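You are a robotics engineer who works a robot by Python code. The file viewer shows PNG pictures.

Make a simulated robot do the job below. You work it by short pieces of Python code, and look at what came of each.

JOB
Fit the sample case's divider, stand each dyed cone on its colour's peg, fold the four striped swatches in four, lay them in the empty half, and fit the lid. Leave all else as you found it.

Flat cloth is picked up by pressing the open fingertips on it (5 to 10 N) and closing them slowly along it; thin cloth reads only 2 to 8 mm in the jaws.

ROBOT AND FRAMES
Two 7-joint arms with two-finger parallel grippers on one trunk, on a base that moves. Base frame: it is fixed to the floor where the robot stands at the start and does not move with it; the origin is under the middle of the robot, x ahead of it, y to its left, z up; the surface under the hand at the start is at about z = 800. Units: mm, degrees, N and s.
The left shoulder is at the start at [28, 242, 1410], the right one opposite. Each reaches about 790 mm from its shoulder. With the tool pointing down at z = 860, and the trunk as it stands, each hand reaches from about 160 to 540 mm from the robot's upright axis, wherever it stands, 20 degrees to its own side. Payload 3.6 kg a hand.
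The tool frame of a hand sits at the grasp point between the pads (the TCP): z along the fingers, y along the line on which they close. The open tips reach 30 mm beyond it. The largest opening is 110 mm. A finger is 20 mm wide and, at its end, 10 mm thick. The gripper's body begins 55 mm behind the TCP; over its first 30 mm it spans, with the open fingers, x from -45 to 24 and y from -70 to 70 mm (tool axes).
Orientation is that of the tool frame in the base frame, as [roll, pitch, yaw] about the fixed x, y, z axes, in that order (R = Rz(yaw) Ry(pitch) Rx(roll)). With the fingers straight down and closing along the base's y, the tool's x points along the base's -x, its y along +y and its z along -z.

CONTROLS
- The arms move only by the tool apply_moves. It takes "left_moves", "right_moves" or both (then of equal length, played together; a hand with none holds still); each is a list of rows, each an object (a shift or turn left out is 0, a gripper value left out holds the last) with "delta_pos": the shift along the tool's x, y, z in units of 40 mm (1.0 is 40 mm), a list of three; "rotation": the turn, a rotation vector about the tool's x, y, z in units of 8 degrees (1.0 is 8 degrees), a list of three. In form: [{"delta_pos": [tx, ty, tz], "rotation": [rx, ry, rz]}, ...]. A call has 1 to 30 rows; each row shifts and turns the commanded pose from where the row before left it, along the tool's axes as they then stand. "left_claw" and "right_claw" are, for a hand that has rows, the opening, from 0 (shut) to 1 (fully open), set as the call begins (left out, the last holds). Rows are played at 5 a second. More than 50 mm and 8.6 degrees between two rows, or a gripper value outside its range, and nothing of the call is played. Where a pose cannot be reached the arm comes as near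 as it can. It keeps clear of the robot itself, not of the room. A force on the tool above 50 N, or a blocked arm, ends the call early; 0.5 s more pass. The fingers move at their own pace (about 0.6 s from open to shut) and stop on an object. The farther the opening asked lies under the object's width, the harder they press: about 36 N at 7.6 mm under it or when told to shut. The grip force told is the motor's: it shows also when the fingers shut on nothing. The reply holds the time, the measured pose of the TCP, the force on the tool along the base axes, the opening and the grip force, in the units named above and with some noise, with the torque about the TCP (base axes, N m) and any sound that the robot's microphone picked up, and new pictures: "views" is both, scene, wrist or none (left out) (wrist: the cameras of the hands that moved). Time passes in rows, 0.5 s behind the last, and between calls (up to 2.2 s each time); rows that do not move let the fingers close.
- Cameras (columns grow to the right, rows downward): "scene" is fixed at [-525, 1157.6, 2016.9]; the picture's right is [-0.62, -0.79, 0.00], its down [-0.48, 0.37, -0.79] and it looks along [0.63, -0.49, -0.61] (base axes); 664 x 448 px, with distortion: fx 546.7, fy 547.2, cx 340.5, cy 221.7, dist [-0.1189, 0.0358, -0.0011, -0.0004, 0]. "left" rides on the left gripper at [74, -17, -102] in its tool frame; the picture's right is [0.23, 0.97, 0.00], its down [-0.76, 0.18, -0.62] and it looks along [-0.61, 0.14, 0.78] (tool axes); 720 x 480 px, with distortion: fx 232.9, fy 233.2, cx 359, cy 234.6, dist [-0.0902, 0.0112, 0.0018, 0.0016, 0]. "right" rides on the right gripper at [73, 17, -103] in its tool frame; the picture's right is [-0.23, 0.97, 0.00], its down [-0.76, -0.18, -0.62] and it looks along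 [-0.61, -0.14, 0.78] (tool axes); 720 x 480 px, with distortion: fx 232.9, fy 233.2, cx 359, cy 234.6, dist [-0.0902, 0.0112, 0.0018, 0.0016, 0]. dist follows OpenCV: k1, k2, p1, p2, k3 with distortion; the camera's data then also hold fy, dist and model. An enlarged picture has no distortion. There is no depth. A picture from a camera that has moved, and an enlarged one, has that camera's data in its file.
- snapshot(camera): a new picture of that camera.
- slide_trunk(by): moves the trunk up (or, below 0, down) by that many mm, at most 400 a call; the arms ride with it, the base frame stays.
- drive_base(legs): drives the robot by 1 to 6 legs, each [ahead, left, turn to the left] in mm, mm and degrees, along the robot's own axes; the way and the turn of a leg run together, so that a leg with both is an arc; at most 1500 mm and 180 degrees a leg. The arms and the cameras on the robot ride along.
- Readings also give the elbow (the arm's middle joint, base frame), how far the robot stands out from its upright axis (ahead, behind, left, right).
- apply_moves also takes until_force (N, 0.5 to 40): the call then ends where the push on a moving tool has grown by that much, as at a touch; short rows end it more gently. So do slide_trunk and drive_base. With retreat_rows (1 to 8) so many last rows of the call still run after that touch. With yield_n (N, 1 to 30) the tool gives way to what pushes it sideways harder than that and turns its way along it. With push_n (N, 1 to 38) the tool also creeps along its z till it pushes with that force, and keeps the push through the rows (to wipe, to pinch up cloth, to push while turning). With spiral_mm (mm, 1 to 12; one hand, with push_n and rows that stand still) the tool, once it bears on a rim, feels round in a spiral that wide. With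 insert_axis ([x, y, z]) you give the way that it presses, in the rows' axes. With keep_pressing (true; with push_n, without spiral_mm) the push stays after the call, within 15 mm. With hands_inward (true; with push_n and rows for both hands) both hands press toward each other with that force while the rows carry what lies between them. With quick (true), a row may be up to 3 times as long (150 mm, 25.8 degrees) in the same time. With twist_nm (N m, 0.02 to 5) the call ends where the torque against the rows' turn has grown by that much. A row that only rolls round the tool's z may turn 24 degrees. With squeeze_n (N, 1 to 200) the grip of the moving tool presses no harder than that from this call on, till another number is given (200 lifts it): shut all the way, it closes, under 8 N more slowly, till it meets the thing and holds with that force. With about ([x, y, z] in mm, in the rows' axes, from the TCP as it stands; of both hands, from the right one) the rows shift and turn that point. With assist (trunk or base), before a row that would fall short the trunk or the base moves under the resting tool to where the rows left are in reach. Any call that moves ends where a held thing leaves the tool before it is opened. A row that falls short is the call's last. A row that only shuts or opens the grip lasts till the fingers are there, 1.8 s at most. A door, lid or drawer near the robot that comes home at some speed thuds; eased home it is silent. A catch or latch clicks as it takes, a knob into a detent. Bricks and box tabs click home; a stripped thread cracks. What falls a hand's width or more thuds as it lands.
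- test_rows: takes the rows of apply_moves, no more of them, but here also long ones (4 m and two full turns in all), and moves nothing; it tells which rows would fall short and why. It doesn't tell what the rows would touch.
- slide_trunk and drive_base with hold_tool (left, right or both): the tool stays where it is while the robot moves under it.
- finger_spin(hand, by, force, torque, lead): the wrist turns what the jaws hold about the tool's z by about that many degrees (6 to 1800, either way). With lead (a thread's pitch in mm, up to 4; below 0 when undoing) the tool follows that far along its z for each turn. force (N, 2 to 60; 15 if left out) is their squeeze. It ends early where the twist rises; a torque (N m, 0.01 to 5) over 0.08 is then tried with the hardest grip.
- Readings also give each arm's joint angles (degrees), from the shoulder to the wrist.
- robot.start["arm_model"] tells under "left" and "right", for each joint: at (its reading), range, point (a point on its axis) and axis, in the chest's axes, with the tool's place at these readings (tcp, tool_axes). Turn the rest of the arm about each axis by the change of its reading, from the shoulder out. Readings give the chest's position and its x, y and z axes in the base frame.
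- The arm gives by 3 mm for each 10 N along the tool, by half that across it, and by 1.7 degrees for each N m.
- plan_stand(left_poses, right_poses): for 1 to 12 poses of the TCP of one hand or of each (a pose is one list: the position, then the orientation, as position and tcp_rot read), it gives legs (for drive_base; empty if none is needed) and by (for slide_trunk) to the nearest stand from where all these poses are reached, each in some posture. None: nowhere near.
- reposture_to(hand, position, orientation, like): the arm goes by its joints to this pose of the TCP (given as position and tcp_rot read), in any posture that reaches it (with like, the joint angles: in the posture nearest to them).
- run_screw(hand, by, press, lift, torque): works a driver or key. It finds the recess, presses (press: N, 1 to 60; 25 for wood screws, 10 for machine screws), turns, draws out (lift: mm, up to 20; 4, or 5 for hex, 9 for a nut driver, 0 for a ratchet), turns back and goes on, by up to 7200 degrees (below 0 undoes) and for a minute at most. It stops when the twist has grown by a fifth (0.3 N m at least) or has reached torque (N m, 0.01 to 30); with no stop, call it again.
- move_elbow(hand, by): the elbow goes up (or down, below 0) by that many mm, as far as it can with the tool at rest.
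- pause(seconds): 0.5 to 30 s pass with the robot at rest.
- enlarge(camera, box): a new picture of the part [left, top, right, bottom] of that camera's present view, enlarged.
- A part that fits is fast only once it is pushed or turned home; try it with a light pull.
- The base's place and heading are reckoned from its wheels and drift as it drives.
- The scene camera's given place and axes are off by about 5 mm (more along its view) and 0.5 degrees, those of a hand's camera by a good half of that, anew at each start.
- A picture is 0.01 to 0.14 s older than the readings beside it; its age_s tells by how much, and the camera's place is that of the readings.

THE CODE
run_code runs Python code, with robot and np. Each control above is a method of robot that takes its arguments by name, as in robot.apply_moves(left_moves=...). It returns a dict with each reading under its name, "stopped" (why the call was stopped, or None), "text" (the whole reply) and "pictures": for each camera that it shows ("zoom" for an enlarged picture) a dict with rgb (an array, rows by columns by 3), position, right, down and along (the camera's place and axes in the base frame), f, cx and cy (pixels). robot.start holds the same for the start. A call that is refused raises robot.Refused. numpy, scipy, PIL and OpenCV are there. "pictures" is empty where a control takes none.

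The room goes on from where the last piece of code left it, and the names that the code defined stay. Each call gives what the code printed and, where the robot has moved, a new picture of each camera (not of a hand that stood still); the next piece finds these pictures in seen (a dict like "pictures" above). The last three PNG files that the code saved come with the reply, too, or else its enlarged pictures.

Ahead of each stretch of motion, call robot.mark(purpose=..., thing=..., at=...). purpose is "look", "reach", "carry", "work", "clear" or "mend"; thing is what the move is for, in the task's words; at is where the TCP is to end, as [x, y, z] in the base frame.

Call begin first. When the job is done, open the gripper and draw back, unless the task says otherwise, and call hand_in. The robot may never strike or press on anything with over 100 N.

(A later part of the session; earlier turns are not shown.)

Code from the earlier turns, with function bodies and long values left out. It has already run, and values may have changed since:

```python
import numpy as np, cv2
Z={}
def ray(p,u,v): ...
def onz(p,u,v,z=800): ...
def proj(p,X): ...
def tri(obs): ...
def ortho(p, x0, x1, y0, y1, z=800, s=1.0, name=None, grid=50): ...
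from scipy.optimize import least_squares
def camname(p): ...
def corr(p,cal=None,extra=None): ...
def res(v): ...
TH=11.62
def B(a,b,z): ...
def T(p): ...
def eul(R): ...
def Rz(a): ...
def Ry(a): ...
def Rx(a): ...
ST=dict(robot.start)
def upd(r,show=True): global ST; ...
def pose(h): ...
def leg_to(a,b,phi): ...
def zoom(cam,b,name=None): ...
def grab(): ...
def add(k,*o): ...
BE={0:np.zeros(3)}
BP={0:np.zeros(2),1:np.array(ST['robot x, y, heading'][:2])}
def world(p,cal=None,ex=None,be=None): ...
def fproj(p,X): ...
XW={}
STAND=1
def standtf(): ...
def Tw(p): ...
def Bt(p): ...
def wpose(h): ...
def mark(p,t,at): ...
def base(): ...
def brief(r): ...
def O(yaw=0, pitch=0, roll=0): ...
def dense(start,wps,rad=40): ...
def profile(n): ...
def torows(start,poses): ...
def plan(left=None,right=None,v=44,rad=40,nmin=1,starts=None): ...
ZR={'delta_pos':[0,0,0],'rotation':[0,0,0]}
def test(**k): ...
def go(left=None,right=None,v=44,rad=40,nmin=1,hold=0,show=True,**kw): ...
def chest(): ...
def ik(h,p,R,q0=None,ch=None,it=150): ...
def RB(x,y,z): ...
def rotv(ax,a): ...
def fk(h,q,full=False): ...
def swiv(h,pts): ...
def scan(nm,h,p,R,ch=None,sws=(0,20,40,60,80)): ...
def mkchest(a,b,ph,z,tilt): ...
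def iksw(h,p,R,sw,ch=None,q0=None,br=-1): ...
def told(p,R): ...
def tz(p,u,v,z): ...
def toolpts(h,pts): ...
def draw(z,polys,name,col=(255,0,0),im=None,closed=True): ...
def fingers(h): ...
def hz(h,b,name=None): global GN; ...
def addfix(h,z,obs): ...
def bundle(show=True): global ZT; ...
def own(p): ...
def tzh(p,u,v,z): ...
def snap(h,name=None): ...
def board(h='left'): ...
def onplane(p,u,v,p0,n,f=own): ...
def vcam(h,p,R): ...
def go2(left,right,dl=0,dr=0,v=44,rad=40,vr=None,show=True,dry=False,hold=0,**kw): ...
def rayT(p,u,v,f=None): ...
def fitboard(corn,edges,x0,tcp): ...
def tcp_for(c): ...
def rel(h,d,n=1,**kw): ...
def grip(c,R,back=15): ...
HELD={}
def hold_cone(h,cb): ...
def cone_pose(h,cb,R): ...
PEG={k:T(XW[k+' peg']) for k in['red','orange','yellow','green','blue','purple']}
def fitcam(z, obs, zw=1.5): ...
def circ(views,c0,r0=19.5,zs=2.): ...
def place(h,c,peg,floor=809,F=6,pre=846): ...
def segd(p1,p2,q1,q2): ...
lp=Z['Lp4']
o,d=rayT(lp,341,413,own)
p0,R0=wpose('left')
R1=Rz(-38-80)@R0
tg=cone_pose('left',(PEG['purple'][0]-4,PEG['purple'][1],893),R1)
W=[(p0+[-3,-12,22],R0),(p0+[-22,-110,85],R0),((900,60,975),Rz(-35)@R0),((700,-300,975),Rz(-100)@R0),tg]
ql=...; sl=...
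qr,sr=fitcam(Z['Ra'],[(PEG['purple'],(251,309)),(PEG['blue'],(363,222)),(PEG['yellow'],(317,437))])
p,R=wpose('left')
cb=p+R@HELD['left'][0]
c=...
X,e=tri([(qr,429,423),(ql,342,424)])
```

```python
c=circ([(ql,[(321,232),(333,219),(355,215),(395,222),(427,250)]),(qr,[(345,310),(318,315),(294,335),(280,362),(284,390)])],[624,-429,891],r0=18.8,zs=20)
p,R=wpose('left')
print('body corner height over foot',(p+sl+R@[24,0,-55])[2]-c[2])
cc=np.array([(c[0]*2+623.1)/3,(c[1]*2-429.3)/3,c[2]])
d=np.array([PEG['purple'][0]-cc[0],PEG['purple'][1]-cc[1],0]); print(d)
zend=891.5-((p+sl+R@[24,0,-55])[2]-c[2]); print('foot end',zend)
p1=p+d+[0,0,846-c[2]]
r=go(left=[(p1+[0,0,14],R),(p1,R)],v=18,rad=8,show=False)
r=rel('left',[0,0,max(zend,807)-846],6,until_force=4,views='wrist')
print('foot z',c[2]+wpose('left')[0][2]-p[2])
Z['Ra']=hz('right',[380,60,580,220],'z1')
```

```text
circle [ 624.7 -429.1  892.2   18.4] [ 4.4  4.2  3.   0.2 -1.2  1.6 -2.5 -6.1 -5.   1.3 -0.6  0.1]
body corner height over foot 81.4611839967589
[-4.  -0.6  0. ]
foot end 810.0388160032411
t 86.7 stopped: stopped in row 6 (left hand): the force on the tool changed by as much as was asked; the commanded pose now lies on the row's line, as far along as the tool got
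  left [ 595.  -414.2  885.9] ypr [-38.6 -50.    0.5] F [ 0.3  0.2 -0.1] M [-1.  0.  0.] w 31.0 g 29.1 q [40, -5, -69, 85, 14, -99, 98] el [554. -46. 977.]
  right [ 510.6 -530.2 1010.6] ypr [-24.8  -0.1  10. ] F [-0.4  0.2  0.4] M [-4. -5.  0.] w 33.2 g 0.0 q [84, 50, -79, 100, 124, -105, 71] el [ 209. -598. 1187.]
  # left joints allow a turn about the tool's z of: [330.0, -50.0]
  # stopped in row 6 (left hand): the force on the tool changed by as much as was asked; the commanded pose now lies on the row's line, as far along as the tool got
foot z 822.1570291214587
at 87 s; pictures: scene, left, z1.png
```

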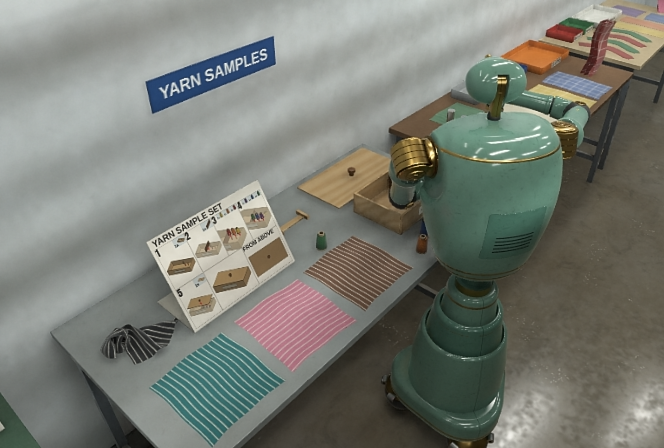

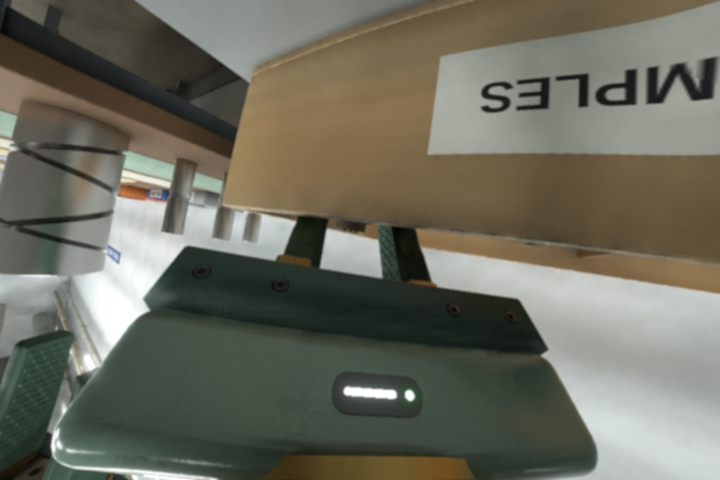

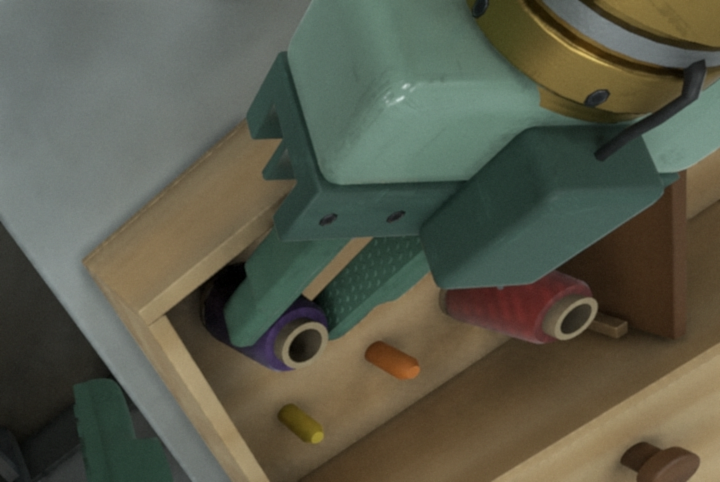

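```python
mark('clear','purple cone',wpose('left')[0]+[0,0,80])
r=rel('left',[0,0,3],1,show=False)
r=upd(robot.apply_moves(left_moves=[ZR]*2,left_claw=0.38))
Z['Ra']=hz('right',[380,60,580,220],'z1')
```

```text
t 88.0 stopped: None
  left [ 594.6 -414.   888.9] ypr [-38.5 -50.    0.4] F [-0.1  0.1 -0.3] M [-3. -2. -1.] w 42.0 g 0.0 q [40, -5, -69, 86, 14, -100, 98] el [554. -46. 977.]
  right [ 510.5 -530.3 1010.5] ypr [-24.8  -0.1  10. ] F [-0.5  0.2  0.3] M [-4. -6.  1.] w 33.2 g 0.1 q [84, 50, -79, 100, 124, -105, 71] el [ 209. -598. 1187.]
  # left joints allow a turn about the tool's z of: [330.0, -50.0]
at 88 s; pictures: scene, left, z1.png
```

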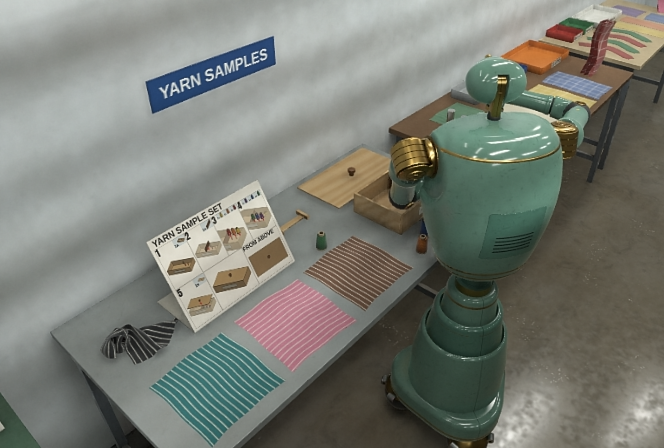

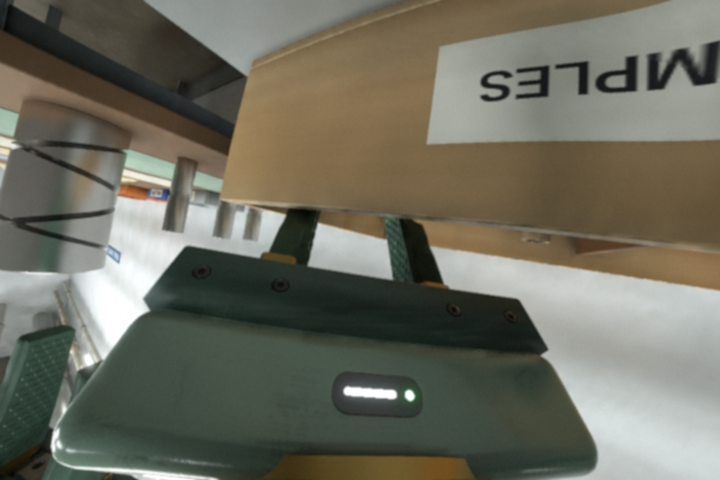

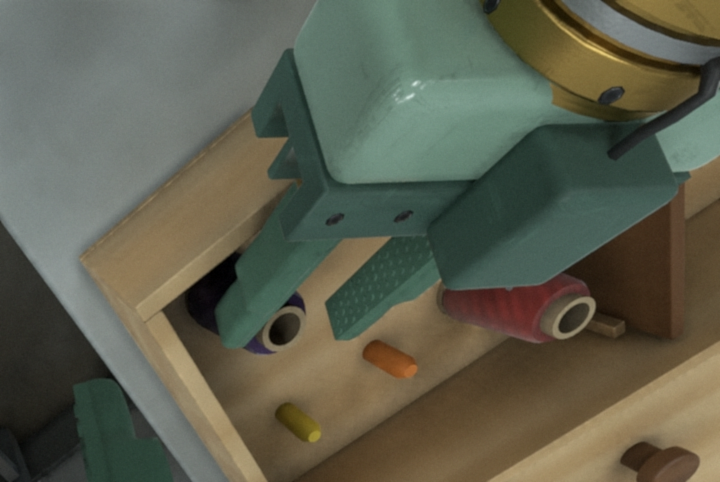

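```python
print('purple top',T(onz(qr,283,328,872.5)),'red top',T(onz(qr,573,317,872.5)))
p0,R0=wpose('left')
Rg=O(-15,8); gg=grip((723,173,846),Rg)
W=[(p0+[0,0,65],R0),((690,60,975),O(-20,15)),(gg-70*Rg[:,2],Rg)]
if 'fall short' not in test(left=W):
    mark('reach','green cone',gg)
    r=go(left=W,rad=60,left_claw=0.55)
    Z['Lg']=hz('left',[270,90,450,260],'z0'); Z['Ra']=hz('right',[400,70,600,230],'z1')
```

```text
purple top [ 617.1 -431.   872.5] red top [ 712.2 -315.5  872.5]
18 rows: left hand would fall short: row 10, 11, 12, 13, 14, 15 (row 10: joint 4 at its end (1 is at the shoulder); short by 18.0 mm and 1.0 degrees; another posture of the arm reaches the last pose; with assist the robot looks for a place from which the rows are in reach)
at 88 s; pictures: scene
```

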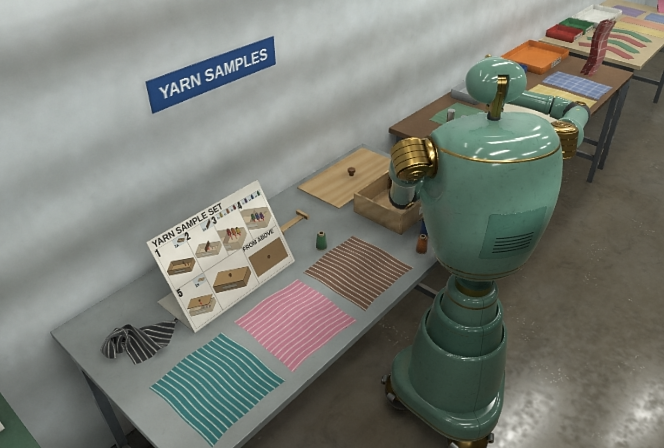

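```python
Rg=O(-15,0); gg=grip((723,173,846),Rg)
W=[(p0+[0,0,62],R0),((745,-90,955),O(-25,10)),((745,100,935),O(-18,0)),(gg-62*Rg[:,2],Rg)]
if 'fall short' not in test(left=W):
    mark('reach','green cone',gg)
    r=go(left=W,rad=60,left_claw=0.55)
    Z['Lg']=hz('left',[270,90,450,260],'z0'); Z['Ra']=hz('right',[400,70,600,230],'z1')
```

```text
18 rows: every row is in reach
t 92.7 stopped: None
  left [723.3 173.  920.6] ypr [-15.3  -0.1  -0.4] F [ 0.2 -0.8  1.9] M [15.  3.  1.] w 61.0 g 0.1 q [25, 109, -59, 128, 95, -56, 65] el [ 607.  356. 1305.]
  right [ 510.6 -530.1 1010.6] ypr [-24.8  -0.1  10. ] F [-0.2 -0.2  0.1] M [-1. -3.  0.] w 33.2 g 0.1 q [85, 50, -79, 100, 124, -105, 71] el [ 209. -598. 1187.]
  # left joints allow a turn about the tool's z of: [230.0, -100.0]
at 93 s; pictures: scene, left, z0.png, z1.png
```

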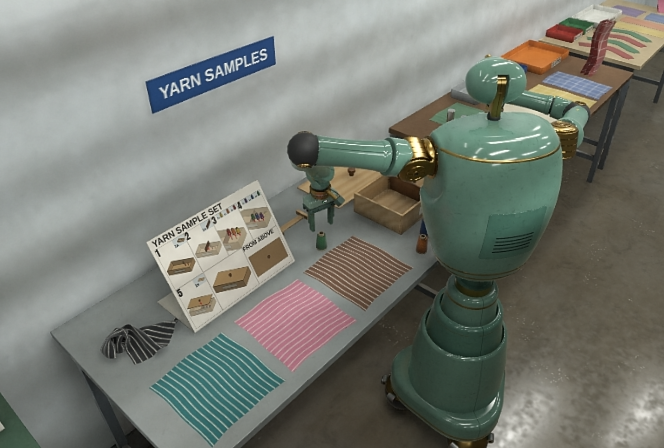

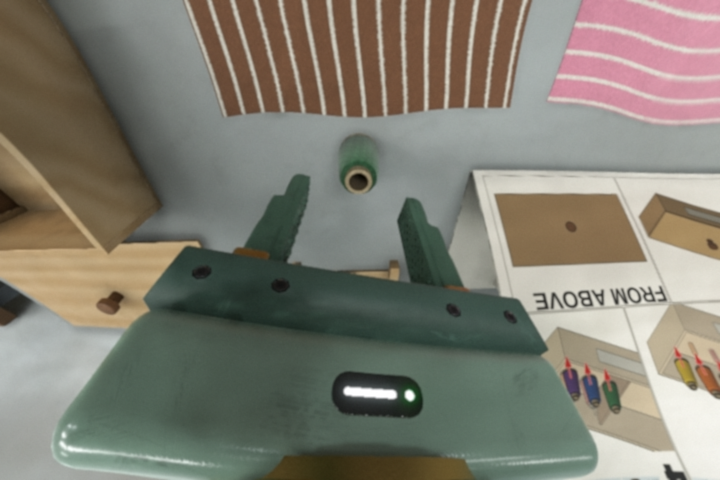

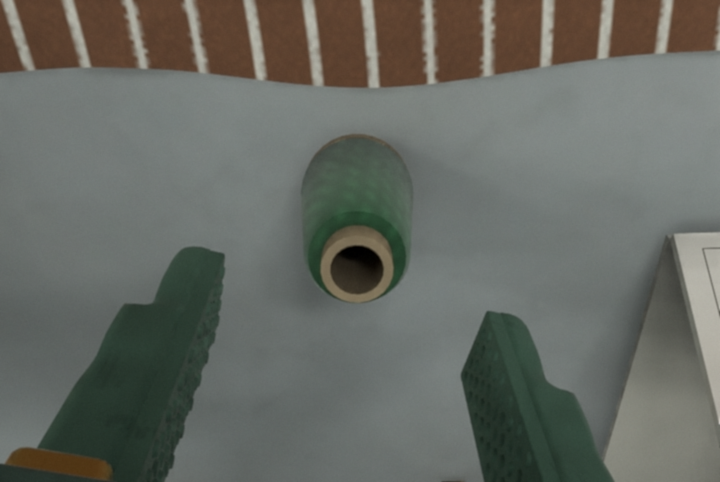

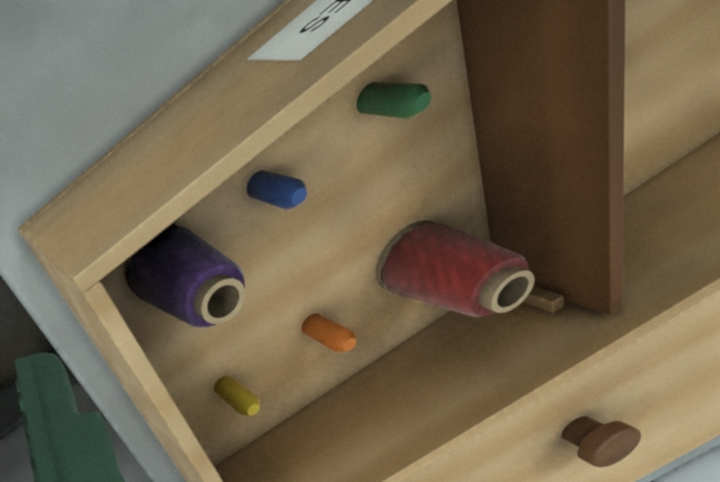

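```python
c=tzh(Z['Lg'],357,270,864.5); print(c)
gg=grip((c[0],c[1],846),Rg)
r=go(left=[(gg+[0,0,22],Rg),(gg,Rg)],v=26,show=False)
r=upd(robot.apply_moves(left_moves=[ZR]*4,left_claw=0.0,squeeze_n=20))
hold_cone('left',(c[0],c[1],800))
p0,R0=wpose('left'); R1=Rz(-30)@R0
tg=cone_pose('left',(PEG['green'][0]-4,PEG['green'][1]-1,892),R1)
W=[(p0+[5,-5,60],R0),((735,50,965),Rz(-8)@R0),((665,-220,968),Rz(-25)@R0),tg]
if 30<r['left_gripper_width']<38 and 'fall short' not in test(left=W):
    mark('carry','green cone',cone_pose('left',(*PEG['green'][:2],808),R1)[0])
    r=go(left=W,rad=55,hold=1)
    Z['La']=hz('left',[220,60,440,260],'z0'); Z['Ra']=hz('right',[440,60,640,220],'z1')
```

```text
[723.2 172.2 864.5]
t 96.3 stopped: None
  left [723.  172.8 860.4] ypr [-14.9   0.1   0.2] F [-0.5 -0.9  3.1] M [21.  2.  3.] w 33.8 g 18.2 q [22, 99, -62, 122, 84, -55, 69] el [ 627.  352. 1256.]
  right [ 510.5 -530.1 1010.7] ypr [-24.8  -0.2  10. ] F [-0.1  0.1  0.2] M [-3. -1.  0.] w 33.2 g 0.0 q [85, 50, -79, 100, 124, -105, 71] el [ 209. -598. 1187.]
  # left joints allow a turn about the tool's z of: [240.0, -100.0]
16 rows: every row is in reach
t 100.0 stopped: None
  left [ 617.1 -314.6  953.3] ypr [-45.   -0.1   0.2] F [-0.3 -1.8  1. ] M [28. -6.  4.] w 33.8 g 17.9 q [65, 9, -66, 92, 109, -136, 113] el [ 674.  -40. 1075.]
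  right [ 510.7 -530.2 1010.6] ypr [-24.8  -0.1  10. ] F [-0.5  0.3  0. ] M [-5. -7. -2.] w 33.2 g 0.1 q [85, 50, -79, 100, 124, -105, 71] el [ 209. -598. 1187.]
  # left joints allow a turn about the tool's z of: [290.0, -60.0]
at 100 s; pictures: scene, left, z0.png, z1.png
```

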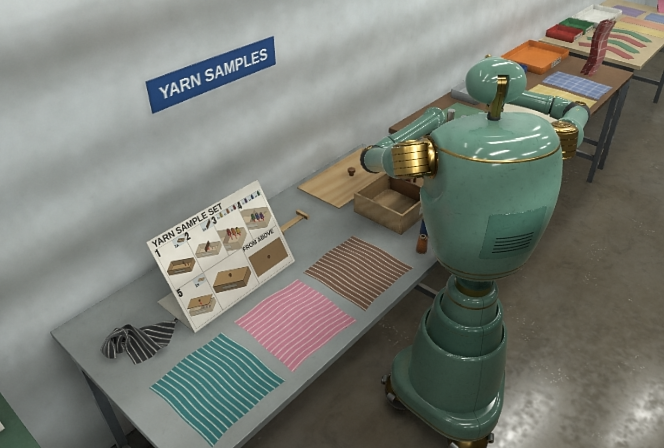

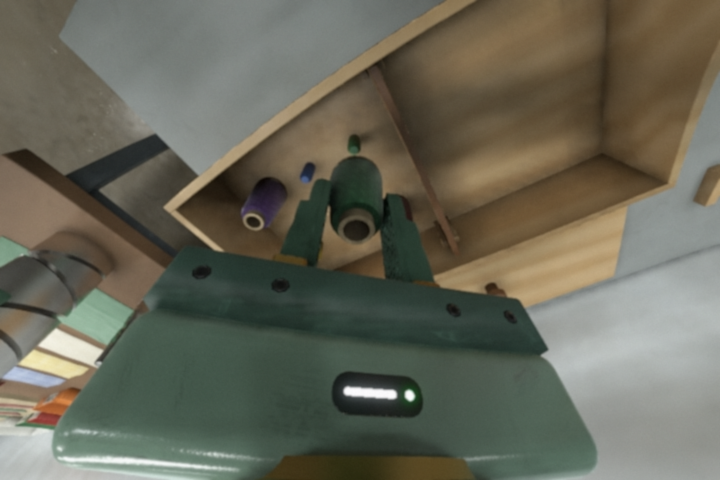

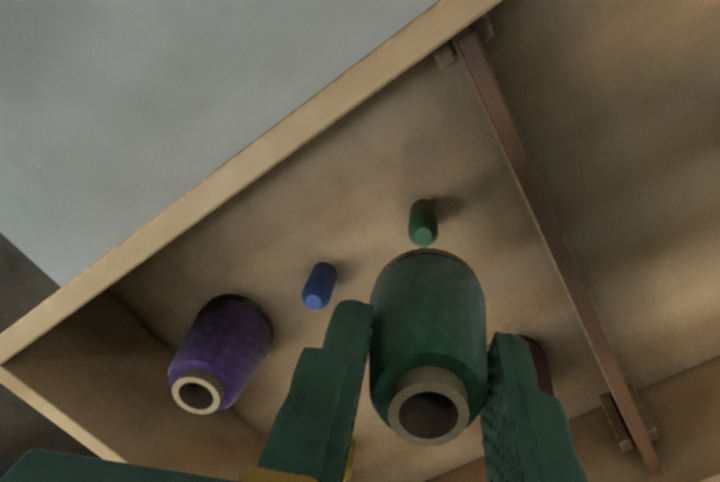

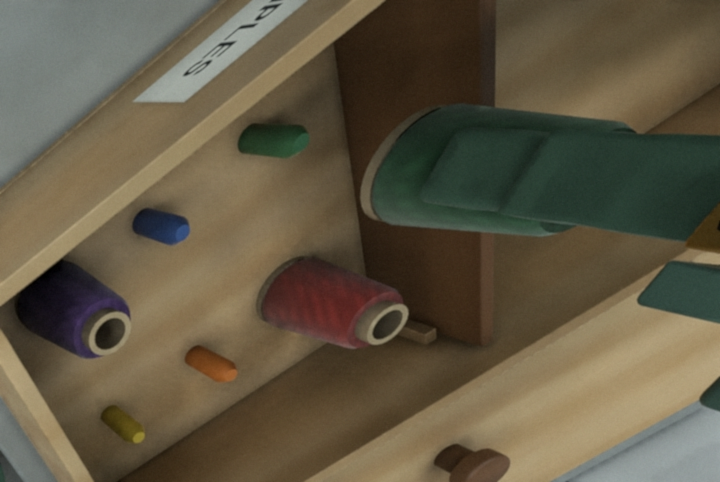

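```python
qr,sr=fitcam(Z['Ra'],[(PEG['green'],(302,142)),(PEG['blue'],(183,232)),(PEG['orange'],(231,374)),(PEG['yellow'],(139,436))])
pt=T(onz(qr,110,332,872.3)); print('purple top',pt,'red top',T(onz(qr,388,323,872.3)))
ql,sl=fitcam(Z['La'],[(PEG['green'],(423,237)),(PEG['blue'],(313,301)),(pt,(196,395))])
p,R=wpose('left'); cb=p+R@HELD['left'][0]; print(cb,cb+sl,PEG['green'])
c=circ([(ql,[(381,272),(398,256),(423,249),(452,254),(474,272)]),(qr,[(438,108),(405,121),(375,153),(361,190),(366,213)])],cb+sl,r0=18.6)
top=T(onz(ql,428,415,c[2]+64.5)); print('top',top,PEG['green'][:2]-c[:2])
if np.linalg.norm(PEG['green'][:2]-c[:2])<8 and np.linalg.norm(top[:2]-c[:2])<4:
    r=place('left',c[:3],PEG['green'],floor=805,F=8)
    Z['Ra']=hz('right',[440,60,640,220],'z1')
```

```text
cam shift [ 4.4 -2.   0.5] [-0.  -0.2  0.1] res [-0.5 -0.4 -0.5  0.9  1.1 -0.8  0.2  0.7]
purple top [ 618.2 -429.3  872.3] red top [ 714.6 -312.9  872.3]
  cam shift [7.4 1.7 1.3] [-0.1 -0.1  0.2] res [-0.9 -2.2  1.4  1.8 -0.   1.1]
[ 617.1 -315.4  892.9] [ 624.5 -313.7  894.2] [ 619.4 -313.8  839.6]
  circle [ 625.1 -314.7  891.6   18.4] [ 0.4  0.  -1.  -0.4  0.8 -0.4  0.3  0.7 -0.5 -0.3 -0.2 -1.3]
top [ 625.1 -314.4  956.1] [-5.7  0.8]
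t 103.6 stopped: stopped in row 7 (left hand): the force on the tool changed by as much as was asked; the commanded pose now lies on the row's line, as far along as the tool got
  left [ 611.3 -314.4  868.4] ypr [-44.9  -0.2   0.3] F [0.4 0.1 1.9] M [-1. -3. -1.] w 33.8 g 17.7 q [54, 6, -65, 85, 89, -126, 100] el [ 640.  -28. 1024.]
  right [ 510.4 -530.1 1010.7] ypr [-24.8  -0.2  10. ] F [-0.3  0.3  0.1] M [-5. -5. -1.] w 33.2 g 0.1 q [85, 50, -79, 100, 124, -105, 71] el [ 209. -598. 1187.]
  # left joints allow a turn about the tool's z of: [270.0, -70.0]
  # stopped in row 7 (left hand): the force on the tool changed by as much as was asked; the commanded pose now lies on the row's line, as far along as the tool got
foot z 806.6609093764386
at 104 s; pictures: scene, left, z1.png
```

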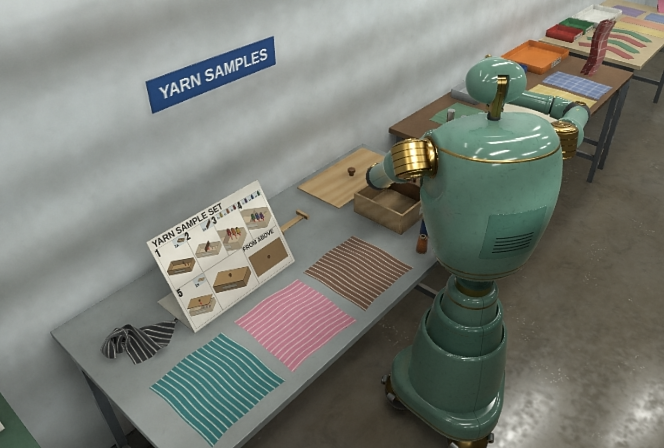

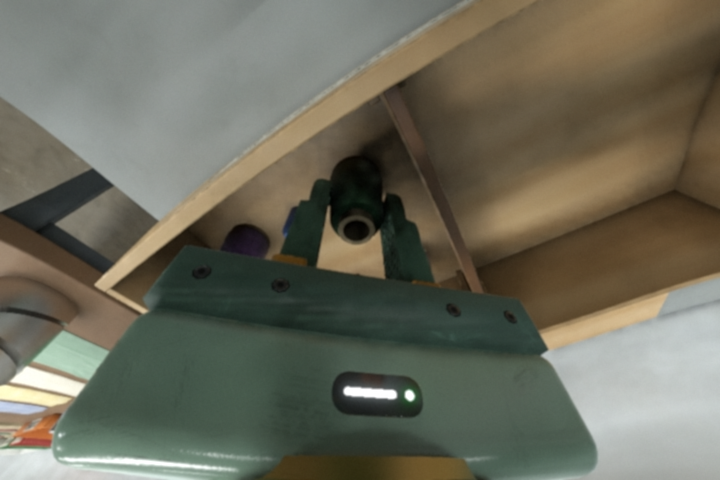

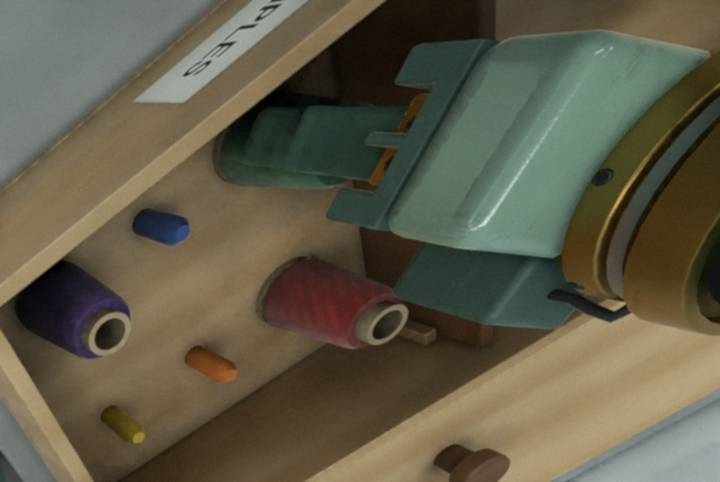

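```python
hp=base()[1]
mark('clear','green cone',RB(430,300,980))
r=upd(robot.apply_moves(left_moves=[ZR]*2,left_claw=0.43),False)
p0,R0=wpose('left')
W=[(p0+[0,0,85],R0),(RB(470,160,975),O(hp-12,0,-8)),(RB(440,310,980),O(hp-15,0,-22))]
if 'fall short' not in test(left=W): r=go(left=W,rad=60)
Z['Ra']=hz('right',[440,60,640,220],'z1')
ch2=mkchest(125,-195,5,1229,6.45)
for nm,p,R in[('yellow',(460,-212,861),O(20)),('ypeg',(716,-429,950),O(45,0)),('ypeg',(716,-429,868),O(45,0)),('orange',(450,-37,861),O(45)),('orange up',(450,-37,950),O(45)),('opeg',(716,-371,950),O(60)),('opeg',(716,-371,868),O(60)),('bpeg',(620,-372,868),O(60))]:
    scan(nm,'right',p,R,ch2,sws=(40,80))
```

```text
12 rows: every row is in reach
t 107.3 stopped: None
  left [788.5 -65.  980.2] ypr [-50.5   0.3 -22.1] F [-0.5 -0.1  0. ] M [-3. -4. -1.] w 47.9 g 0.1 q [42, 52, -27, 101, 131, -130, 65] el [ 691.  213. 1077.]
  right [ 510.7 -530.2 1010.6] ypr [-24.9  -0.1  10. ] F [0.  0.2 0.2] M [-4.  2. -1.] w 33.2 g 0.1 q [84, 50, -79, 100, 124, -105, 71] el [ 209. -598. 1187.]
  # left joints allow a turn about the tool's z of: [260.0, -120.0]
yellow right [ 460 -212  861]
   sw 40 [34, 15, -59, 114, 94, -148, 114] err 0 margin 16 el [ 369. -472.  962.]
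   sw 80 [67, 22, -94, 114, 93, -106, 111] err 0 margin 30 el [ 475. -500. 1080.]
ypeg right [ 716 -429  950]
   sw 40 [57, 26, -32, 73, 97, -141, 35] err 0 margin 23 el [ 456. -531. 1065.]
   sw 80 [79, 39, -77, 73, 111, -107, 27] err 0 margin 53 el [ 471. -583. 1156.]
ypeg right [ 716 -429  868]
   sw 40 [52, 23, -33, 66, 80, -122, 19] err 0 margin 42 el [ 442. -519. 1039.]
   sw 80 [71, 35, -77, 66, 101, -96, 18] err 0 margin 58 el [ 468. -566. 1117.]
orange right [450 -37 861]
   sw 40 [45, -13, -70, 81, 82, -132, 85] err 0 margin 10 el [ 392. -316. 1001.]
   sw 80 [70, -10, -97, 81, 96, -102, 86] err 0 margin 13 el [ 468. -323. 1091.]
orange up right [450 -37 950]
   sw 40 [51, -16, -65, 89, 110, -160, 112] err 0 margin 4 el [ 413. -302. 1029.]
   sw 80 [78, -10, -89, 89, 110, -114, 95] err 0 margin 13 el [ 486. -324. 1132.]
opeg right [ 716 -371  950]
   sw 40 [59, 20, -36, 72, 96, -141, 26] err 0 margin 23 el [ 467. -499. 1066.]
   sw 80 [80, 32, -78, 72, 110, -107, 18] err 0 margin 54 el [ 488. -549. 1155.]
opeg right [ 716 -371  868]
   sw 40 [54, 18, -37, 64, 80, -121, 9] err 0 margin 41 el [ 452. -489. 1040.]
   sw 80 [73, 29, -79, 64, 101, -96, 9] err 0 margin 52 el [ 482. -532. 1116.]
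bpeg right [ 620 -372  868]
   sw 40 [38, 25, -33, 95, 90, -137, 31] err 0 margin 27 el [ 389. -534.  994.]
   sw 80 [66, 42, -78, 95, 98, -100, 28] err 0 margin 49 el [ 442. -596. 1103.]
at 107 s; pictures: scene, left, z1.png
```

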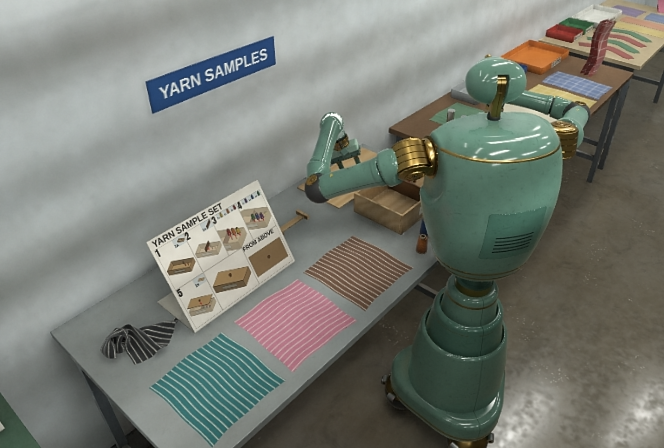

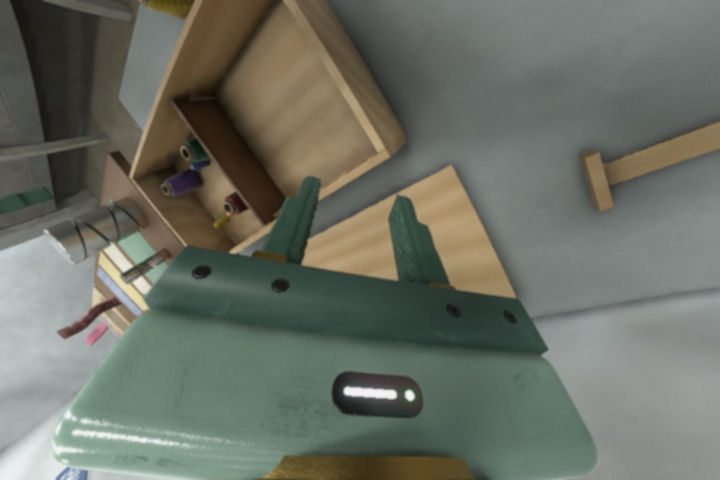

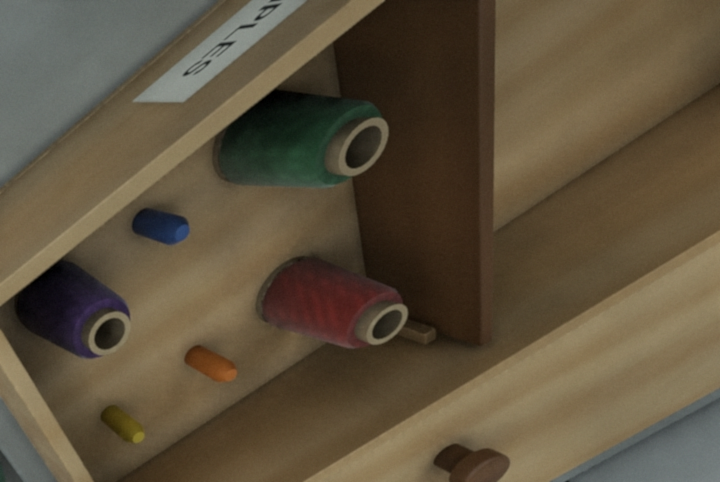

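```python
def drive(a,b,phi,**kw):
    global STAND
    x,y,hd=ST['robot x, y, heading']; e=BE[STAND]
    tgt=Bt([a,b,0])[:2]; d=Rz(-hd)[:2,:2]@(tgt-[x,y]); th=np.radians(TH+phi-e[2]-hd)
    if abs(th)>1e-3:
        V=np.array([[np.sin(th),-(1-np.cos(th))],[1-np.cos(th),np.sin(th)]])/th; d=np.linalg.solve(V,d)
    r=robot.drive_base(legs=[[float(d[0]),float(d[1]),float(np.degrees(th))]],**kw)
    xy=np.array(r['robot x, y, heading'][:2]); w=B(*Tw(np.r_[xy,0]))[:2]
    n=max(BE)+1; BP[n]=xy; BE[n]=np.r_[w-xy,e[2]]; STAND=n
    upd(r); print('base',base()); return r
mark('reach','yellow cone',(460,-212,861))
r=drive(125,-195,5)
Z['Ra']=hz('right',[200,0,720,280],'z0'); Z['La']=hz('left',[100,0,560,280],'z1')
```

```text
t 109.5 stopped: None
  left [541.9 147.7 980.3] ypr [-10.5  -0.1 -22.1] F [-0.8 -0.2 -0.1] M [ -3. -12.   3.] w 47.9 g 0.2 q [42, 52, -27, 101, 130, -129, 64] el [ 287.  299. 1077.]
  right [ 627.7 -387.9 1010.5] ypr [15.2 -0.1 10. ] F [-0.1 -0.5  0.5] M [ 6. -2.  0.] w 33.2 g 0.0 q [85, 50, -79, 100, 124, -105, 71] el [ 440. -632. 1187.]
base (array([ 125.7, -192.5]), np.float64(4.53))
at 110 s; pictures: scene, right, left, z0.png, z1.png
```

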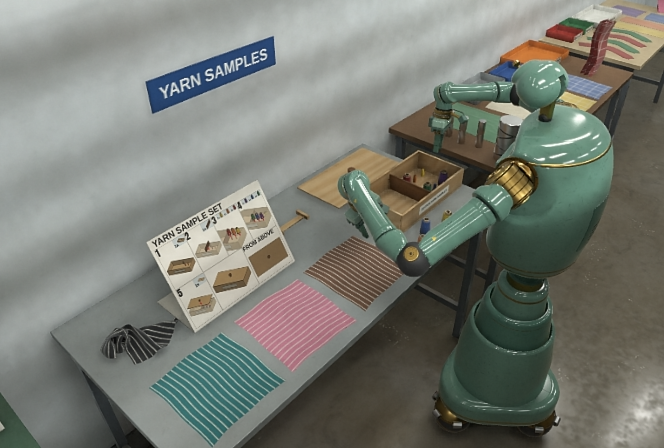

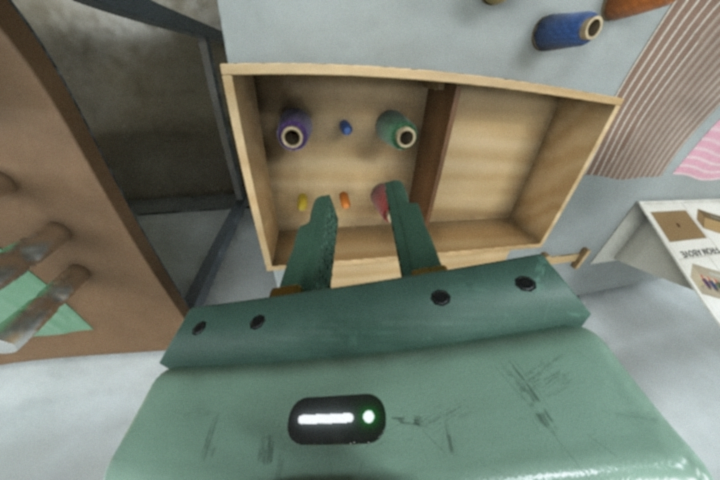

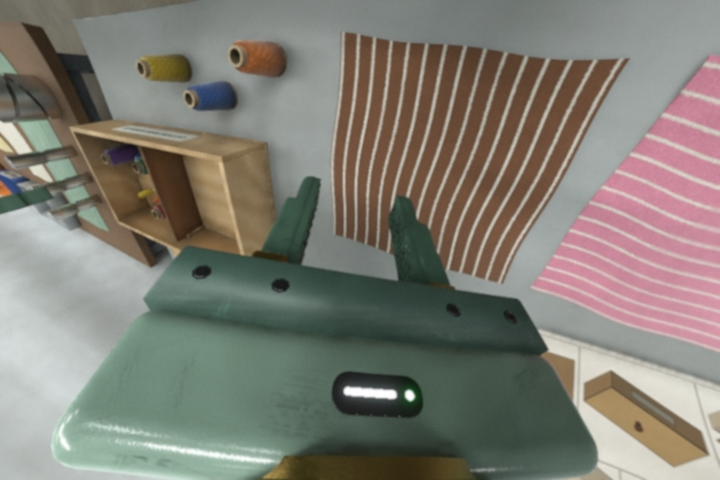

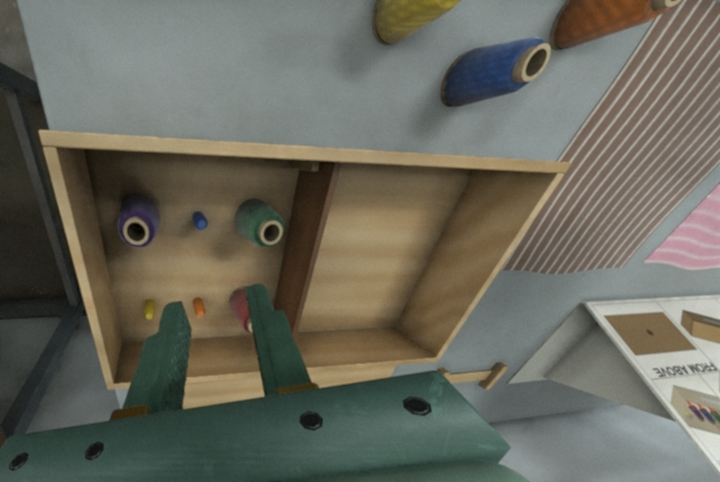

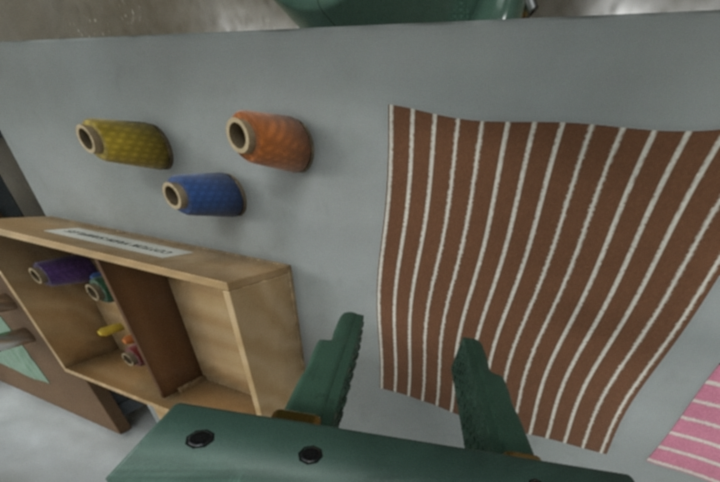

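```python
LM={k:T(v) for k,v in XW.items()}
def localize(obs):
    e0=BE[STAND].copy()
    def res(x):
        be=dict(BE); be[STAND]=x
        return np.concatenate([(fproj(world(p,ex={},be=be),B(*(LM[k] if isinstance(k,str) else k)))-[u,v])/p['f']*300 for p,k,u,v in obs])
    s=least_squares(res,e0,loss='soft_l1',f_scale=2); BE[STAND]=s.x
    with np.printoptions(precision=2): print('base err change',s.x-e0,'res',np.round(s.fun,1),base())
Ra,La=Z['Ra'],Z['La']
localize([(Ra,'case top FR',38,130),(Ra,'case top FL',570,163),(Ra,'case top BL',441,359),(Ra,'case top BR',107,389),(Ra,'blue peg',201,224),(Ra,'orange peg',200,315),(Ra,'yellow peg',149,316),(Ra,'blue top',536,62),
 (La,'yellow top',86,138),(La,'orange top',237,135),(La,'blue top',172,196),(La,'brown FR',389,105),(La,'brown BR',383,388),(La,'pink BR',648,459),(La,'case bot FL',290,266)])
Ry_=O(25); gy=grip((*LM['yellow top'][:2],846),Ry_)
W=[(gy+[25,-25,85],Ry_),(gy+[0,0,58],Ry_)]
if 'fall short' not in test(right=W):
    mark('reach','yellow cone',gy)
    r=go(right=W,right_claw=0.55)
    Z['Rg']=hz('right',[270,90,450,260],'z0')
```

```text
base err change [ 2.49 -7.33  1.46] res [ 2.   1.3 -3.7  4.  -6.9  3.4 -3.4  0.8 -0.7  0.8 -0.7 -1.  -2.   0.5
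 -1.8 -2.7 -1.3 -4.   2.3 -2.6  1.9 -4.3  4.3 -3.  -0.2 -0.1  1.3  2.3
  4.3  1.5] (array([ 126.66, -200.14]), np.float64(6.0))
8 rows: every row is in reach
t 111.6 stopped: None
  left [534.5 150.9 980.2] ypr [ -9.1  -0.1 -22.1] F [-0.5 -0.  -0.2] M [-5. -7.  1.] w 47.9 g 0.2 q [42, 52, -27, 101, 130, -129, 64] el [ 277.  295. 1077.]
  right [ 460.2 -211.9  918.6] ypr [24.7  0.1 -0.2] F [-0.4  0.3  0.2] M [-4. -3.  1.] w 60.2 g 0.0 q [80, 22, -97, 119, 103, -105, 113] el [ 505. -496. 1137.]
  # right joints allow a turn about the tool's z of: [60.0, -300.0]
at 112 s; pictures: scene, right, z0.png
```

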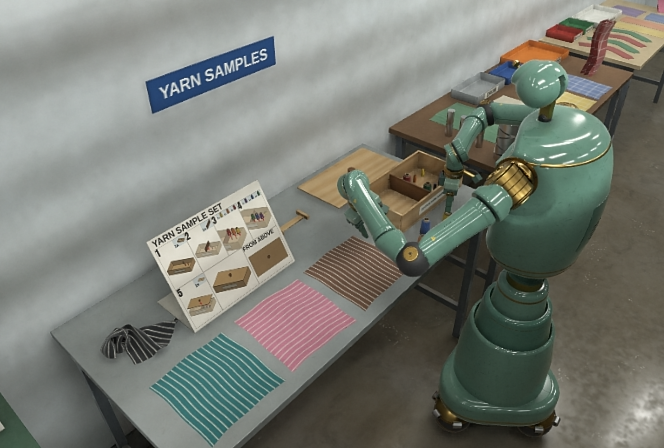

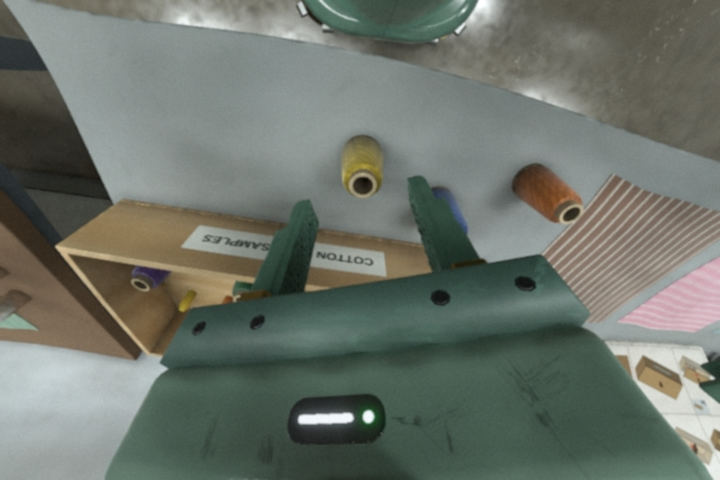

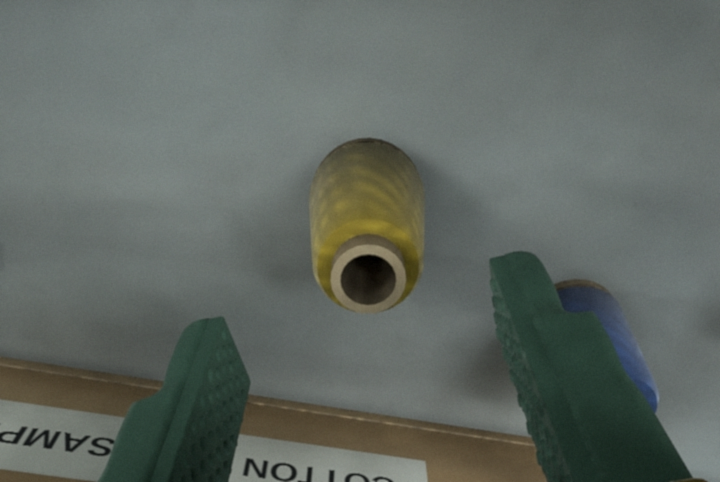

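```python
def pick_and_carry(h,z,uv,Rg,name,yaw2,off=(0,0),via=None):
    c=tzh(z,*uv,864.5); print(c)
    gg=grip((c[0],c[1],846),Rg)
    r=go(**{h:[(gg+[0,0,22],Rg),(gg,Rg)]},v=26,show=False)
    r=upd(robot.apply_moves(**{h+'_moves':[ZR]*4,h+'_claw':0.0},squeeze_n=20),False); print('w',r[h+'_gripper_width'],r[h+'_ft_force'])
    hold_cone(h,(c[0],c[1],800))
    p0,R0=wpose(h); R1=Rz(yaw2)@R0
    tg=cone_pose(h,(PEG[name][0]+off[0],PEG[name][1]+off[1],894),R1)
    d=tg[0]-p0; d[2]=0; d/=np.linalg.norm(d)
    W=[(p0+[0,0,75],R0),(p0+d*45+[0,0,108],Rz(yaw2*.2)@R0),(tg[0]-d*50+[0,0,12],Rz(yaw2*.85)@R0),tg]
    if 30<r[h+'_gripper_width']<38 and 'fall short' not in test(**{h:W}):
        mark('carry',name+' cone',cone_pose(h,(*PEG[name][:2],808),R1)[0])
        r=go(**{h:W},rad=45,hold=1)
        return True
if pick_and_carry('right',Z['Rg'],(368,279),Ry_,'yellow',35):
    Z['Ra']=hz('right',[280,70,500,260],'z0'); Z['La']=hz('left',[80,130,200,240],'z1'); Z['Sa']=zoom('scene',[385,135,465,195],'z2')
```

```text
[ 462.1 -212.3  864.5]
w 34.0 [-0.4, -0.3, 0.8]
12 rows: every row is in reach
t 118.1 stopped: None
  left [534.6 150.7 980. ] ypr [ -9.1  -0.1 -22.1] F [-0.5 -0.2 -0.4] M [-4. -8.  0.] w 47.9 g 0.0 q [42, 52, -27, 101, 130, -129, 64] el [ 277.  295. 1077.]
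  right [ 717.7 -428.2  954.6] ypr [60.2 -0.1  0.3] F [-0.2  0.1 -0.4] M [-1. -2.  0.] w 33.6 g 21.1 q [78, 40, -75, 75, 111, -109, 14] el [ 476. -587. 1155.]
  # right joints allow a turn about the tool's z of: [160.0, -190.0]
at 118 s; pictures: scene, right, z0.png, z1.png, z2.png
```

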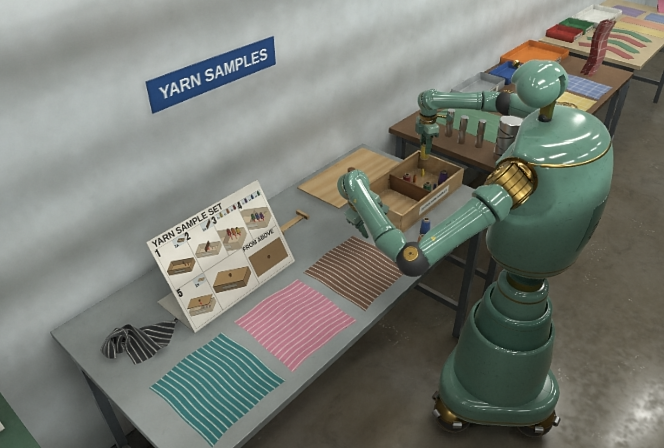

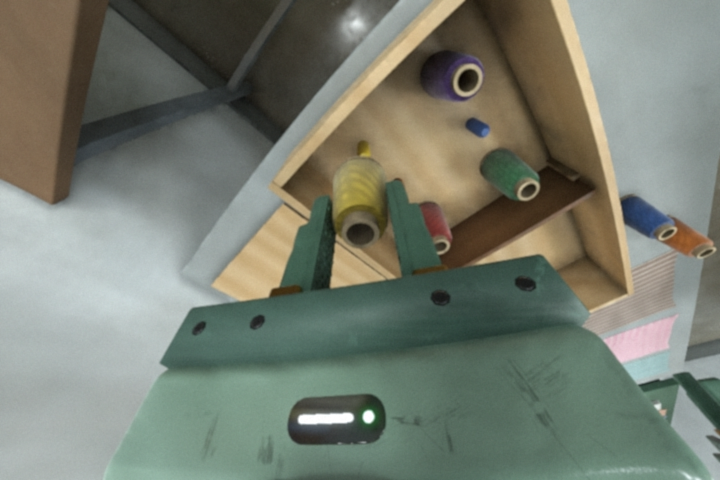

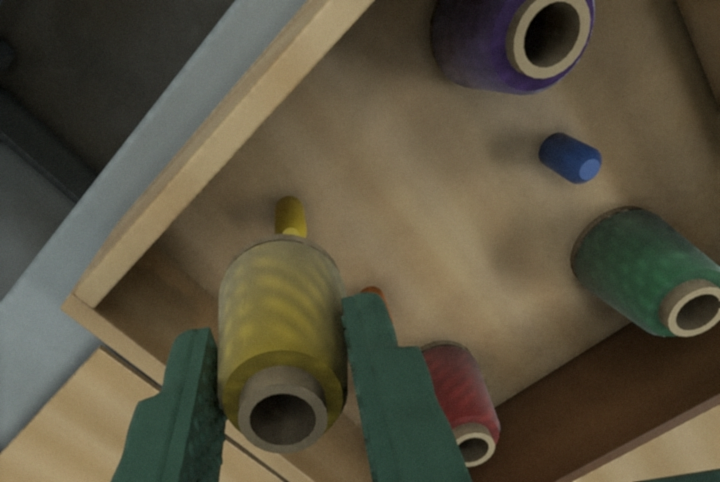

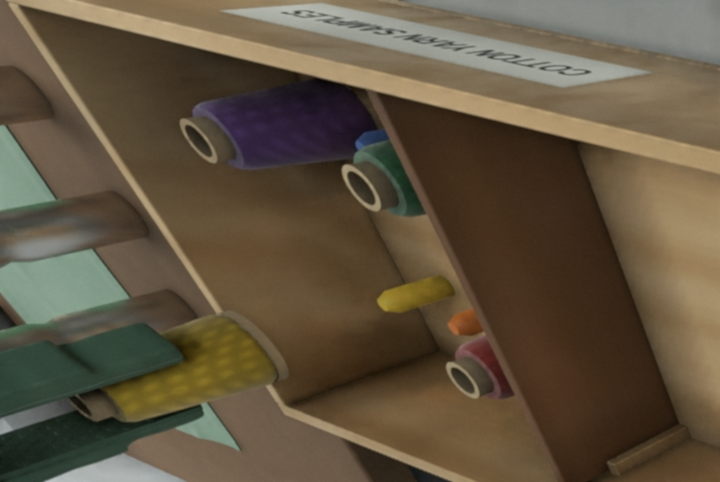

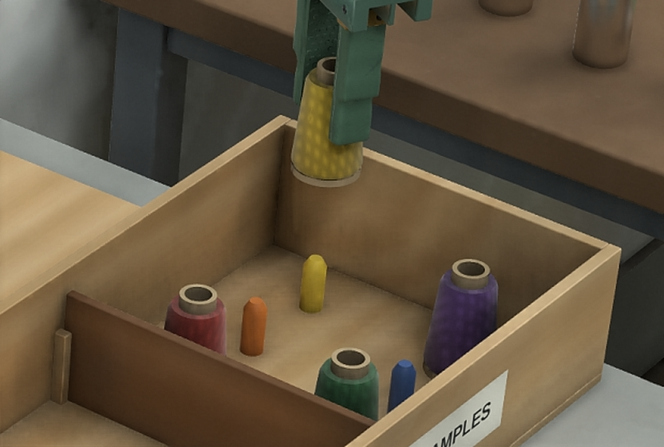

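```python
qs,_=fitcam(Z['Sa'],[(PEG['yellow'],(314,256)),(PEG['orange'],(254,299)),(PEG['blue'],(403,362))])
TOP={k:T(onz(qs,*uv,872.3)) for k,uv in[('red',(197,294)),('green',(350,357)),('purple',(471,268))]}; print(TOP)
ql,_=fitcam(Z['La'],[(PEG['yellow'],(381,304)),(PEG['orange'],(451,327)),(PEG['blue'],(358,145)),(TOP['purple'],(198,140)),(TOP['green'],(361,187)),(TOP['red'],(462,379))])
qr,sr=fitcam(Z['Ra'],[(PEG['yellow'],(292,236)),(PEG['blue'],(589,168)),(TOP['purple'],(550,36)),(TOP['green'],(697,311)),(TOP['red'],(473,449))])
p,R=wpose('right'); cb=p+R@HELD['right'][0]; print(cb,cb+sr,PEG['yellow'])
c=circ([(qr,[(228,268),(250,246),(285,236),(315,244),(335,265)]),(ql,[(228,311),(255,324),(275,347),(288,372)]),(qs,[(292,170),(305,182),(326,187),(348,183),(361,171)])],cb+sr,r0=18.5)
top=T(onz(qr,284,419,c[2]+64.5)); print('top',top,PEG['yellow'][:2]-c[:2])
if np.linalg.norm(PEG['yellow'][:2]-c[:2])<10 and np.linalg.norm(top[:2]-c[:2])<4:
    r=place('right',c[:3],PEG['yellow'],floor=805,F=8)
    Z['Sa']=zoom('scene',[385,135,465,195],'z2')
```

```text
cam shift [0.4 0.2 0. ] [ 0.  -0.   0.1] res [-0.8  0.2  0.1  0.3  0.6 -0.5]
{'red': array([ 713.9, -310.4,  872.3]), 'green': array([ 618.3, -312.2,  872.3]), 'purple': array([ 618. , -428.2,  872.3])}
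  cam shift [-0.7  5.2  0.9] [0. 0. 0.] res [ 1.2  0.1  1.9  0.5  2.7  3.3 -2.8 -2.9 -1.7 -0.2 -0.3 -0.4]
  cam shift [-3.5 -2.7  3.1] [-0.1 -0.1 -0.4] res [-3.1 -0.9 -4.3  0.5  4.5 -0.   0.2  1.6  1.2 -1. ]
[ 717.2 -428.1  893.7] [ 713.7 -430.8  896.8] [ 716.4 -429.1  839.5]
  circle [ 717.2 -431.8  893.9   18.5] [ 1.8 -1.5 -2.  -1.4 -1.2 -2.9  0.1 -2.5  2.8 -3.   0.1  3.2  1.2  5.3
  0.1 -1.5]
top [ 718.1 -431.4  958.4] [-0.8  2.7]
t 121.8 stopped: stopped in row 7 (right hand): the force on the tool changed by as much as was asked; the commanded pose now lies on the row's line, as far along as the tool got
  left [534.3 150.8 980.2] ypr [ -9.1  -0.1 -22.1] F [-0.6  0.  -0.1] M [ -6. -10.   0.] w 47.9 g 0.1 q [42, 52, -27, 101, 130, -129, 64] el [ 277.  295. 1077.]
  right [ 717.2 -425.4  868.7] ypr [60.1  0.  -0.1] F [-1.3 -0.3  2.8] M [ 1.  1. -1.] w 33.6 g 21.5 q [70, 36, -75, 67, 100, -97, 5] el [ 471. -569. 1114.]
  # right joints allow a turn about the tool's z of: [170.0, -170.0]
  # stopped in row 7 (right hand): the force on the tool changed by as much as was asked; the commanded pose now lies on the row's line, as far along as the tool got
foot z 807.9538685091889
at 122 s; pictures: scene, right, z2.png
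```

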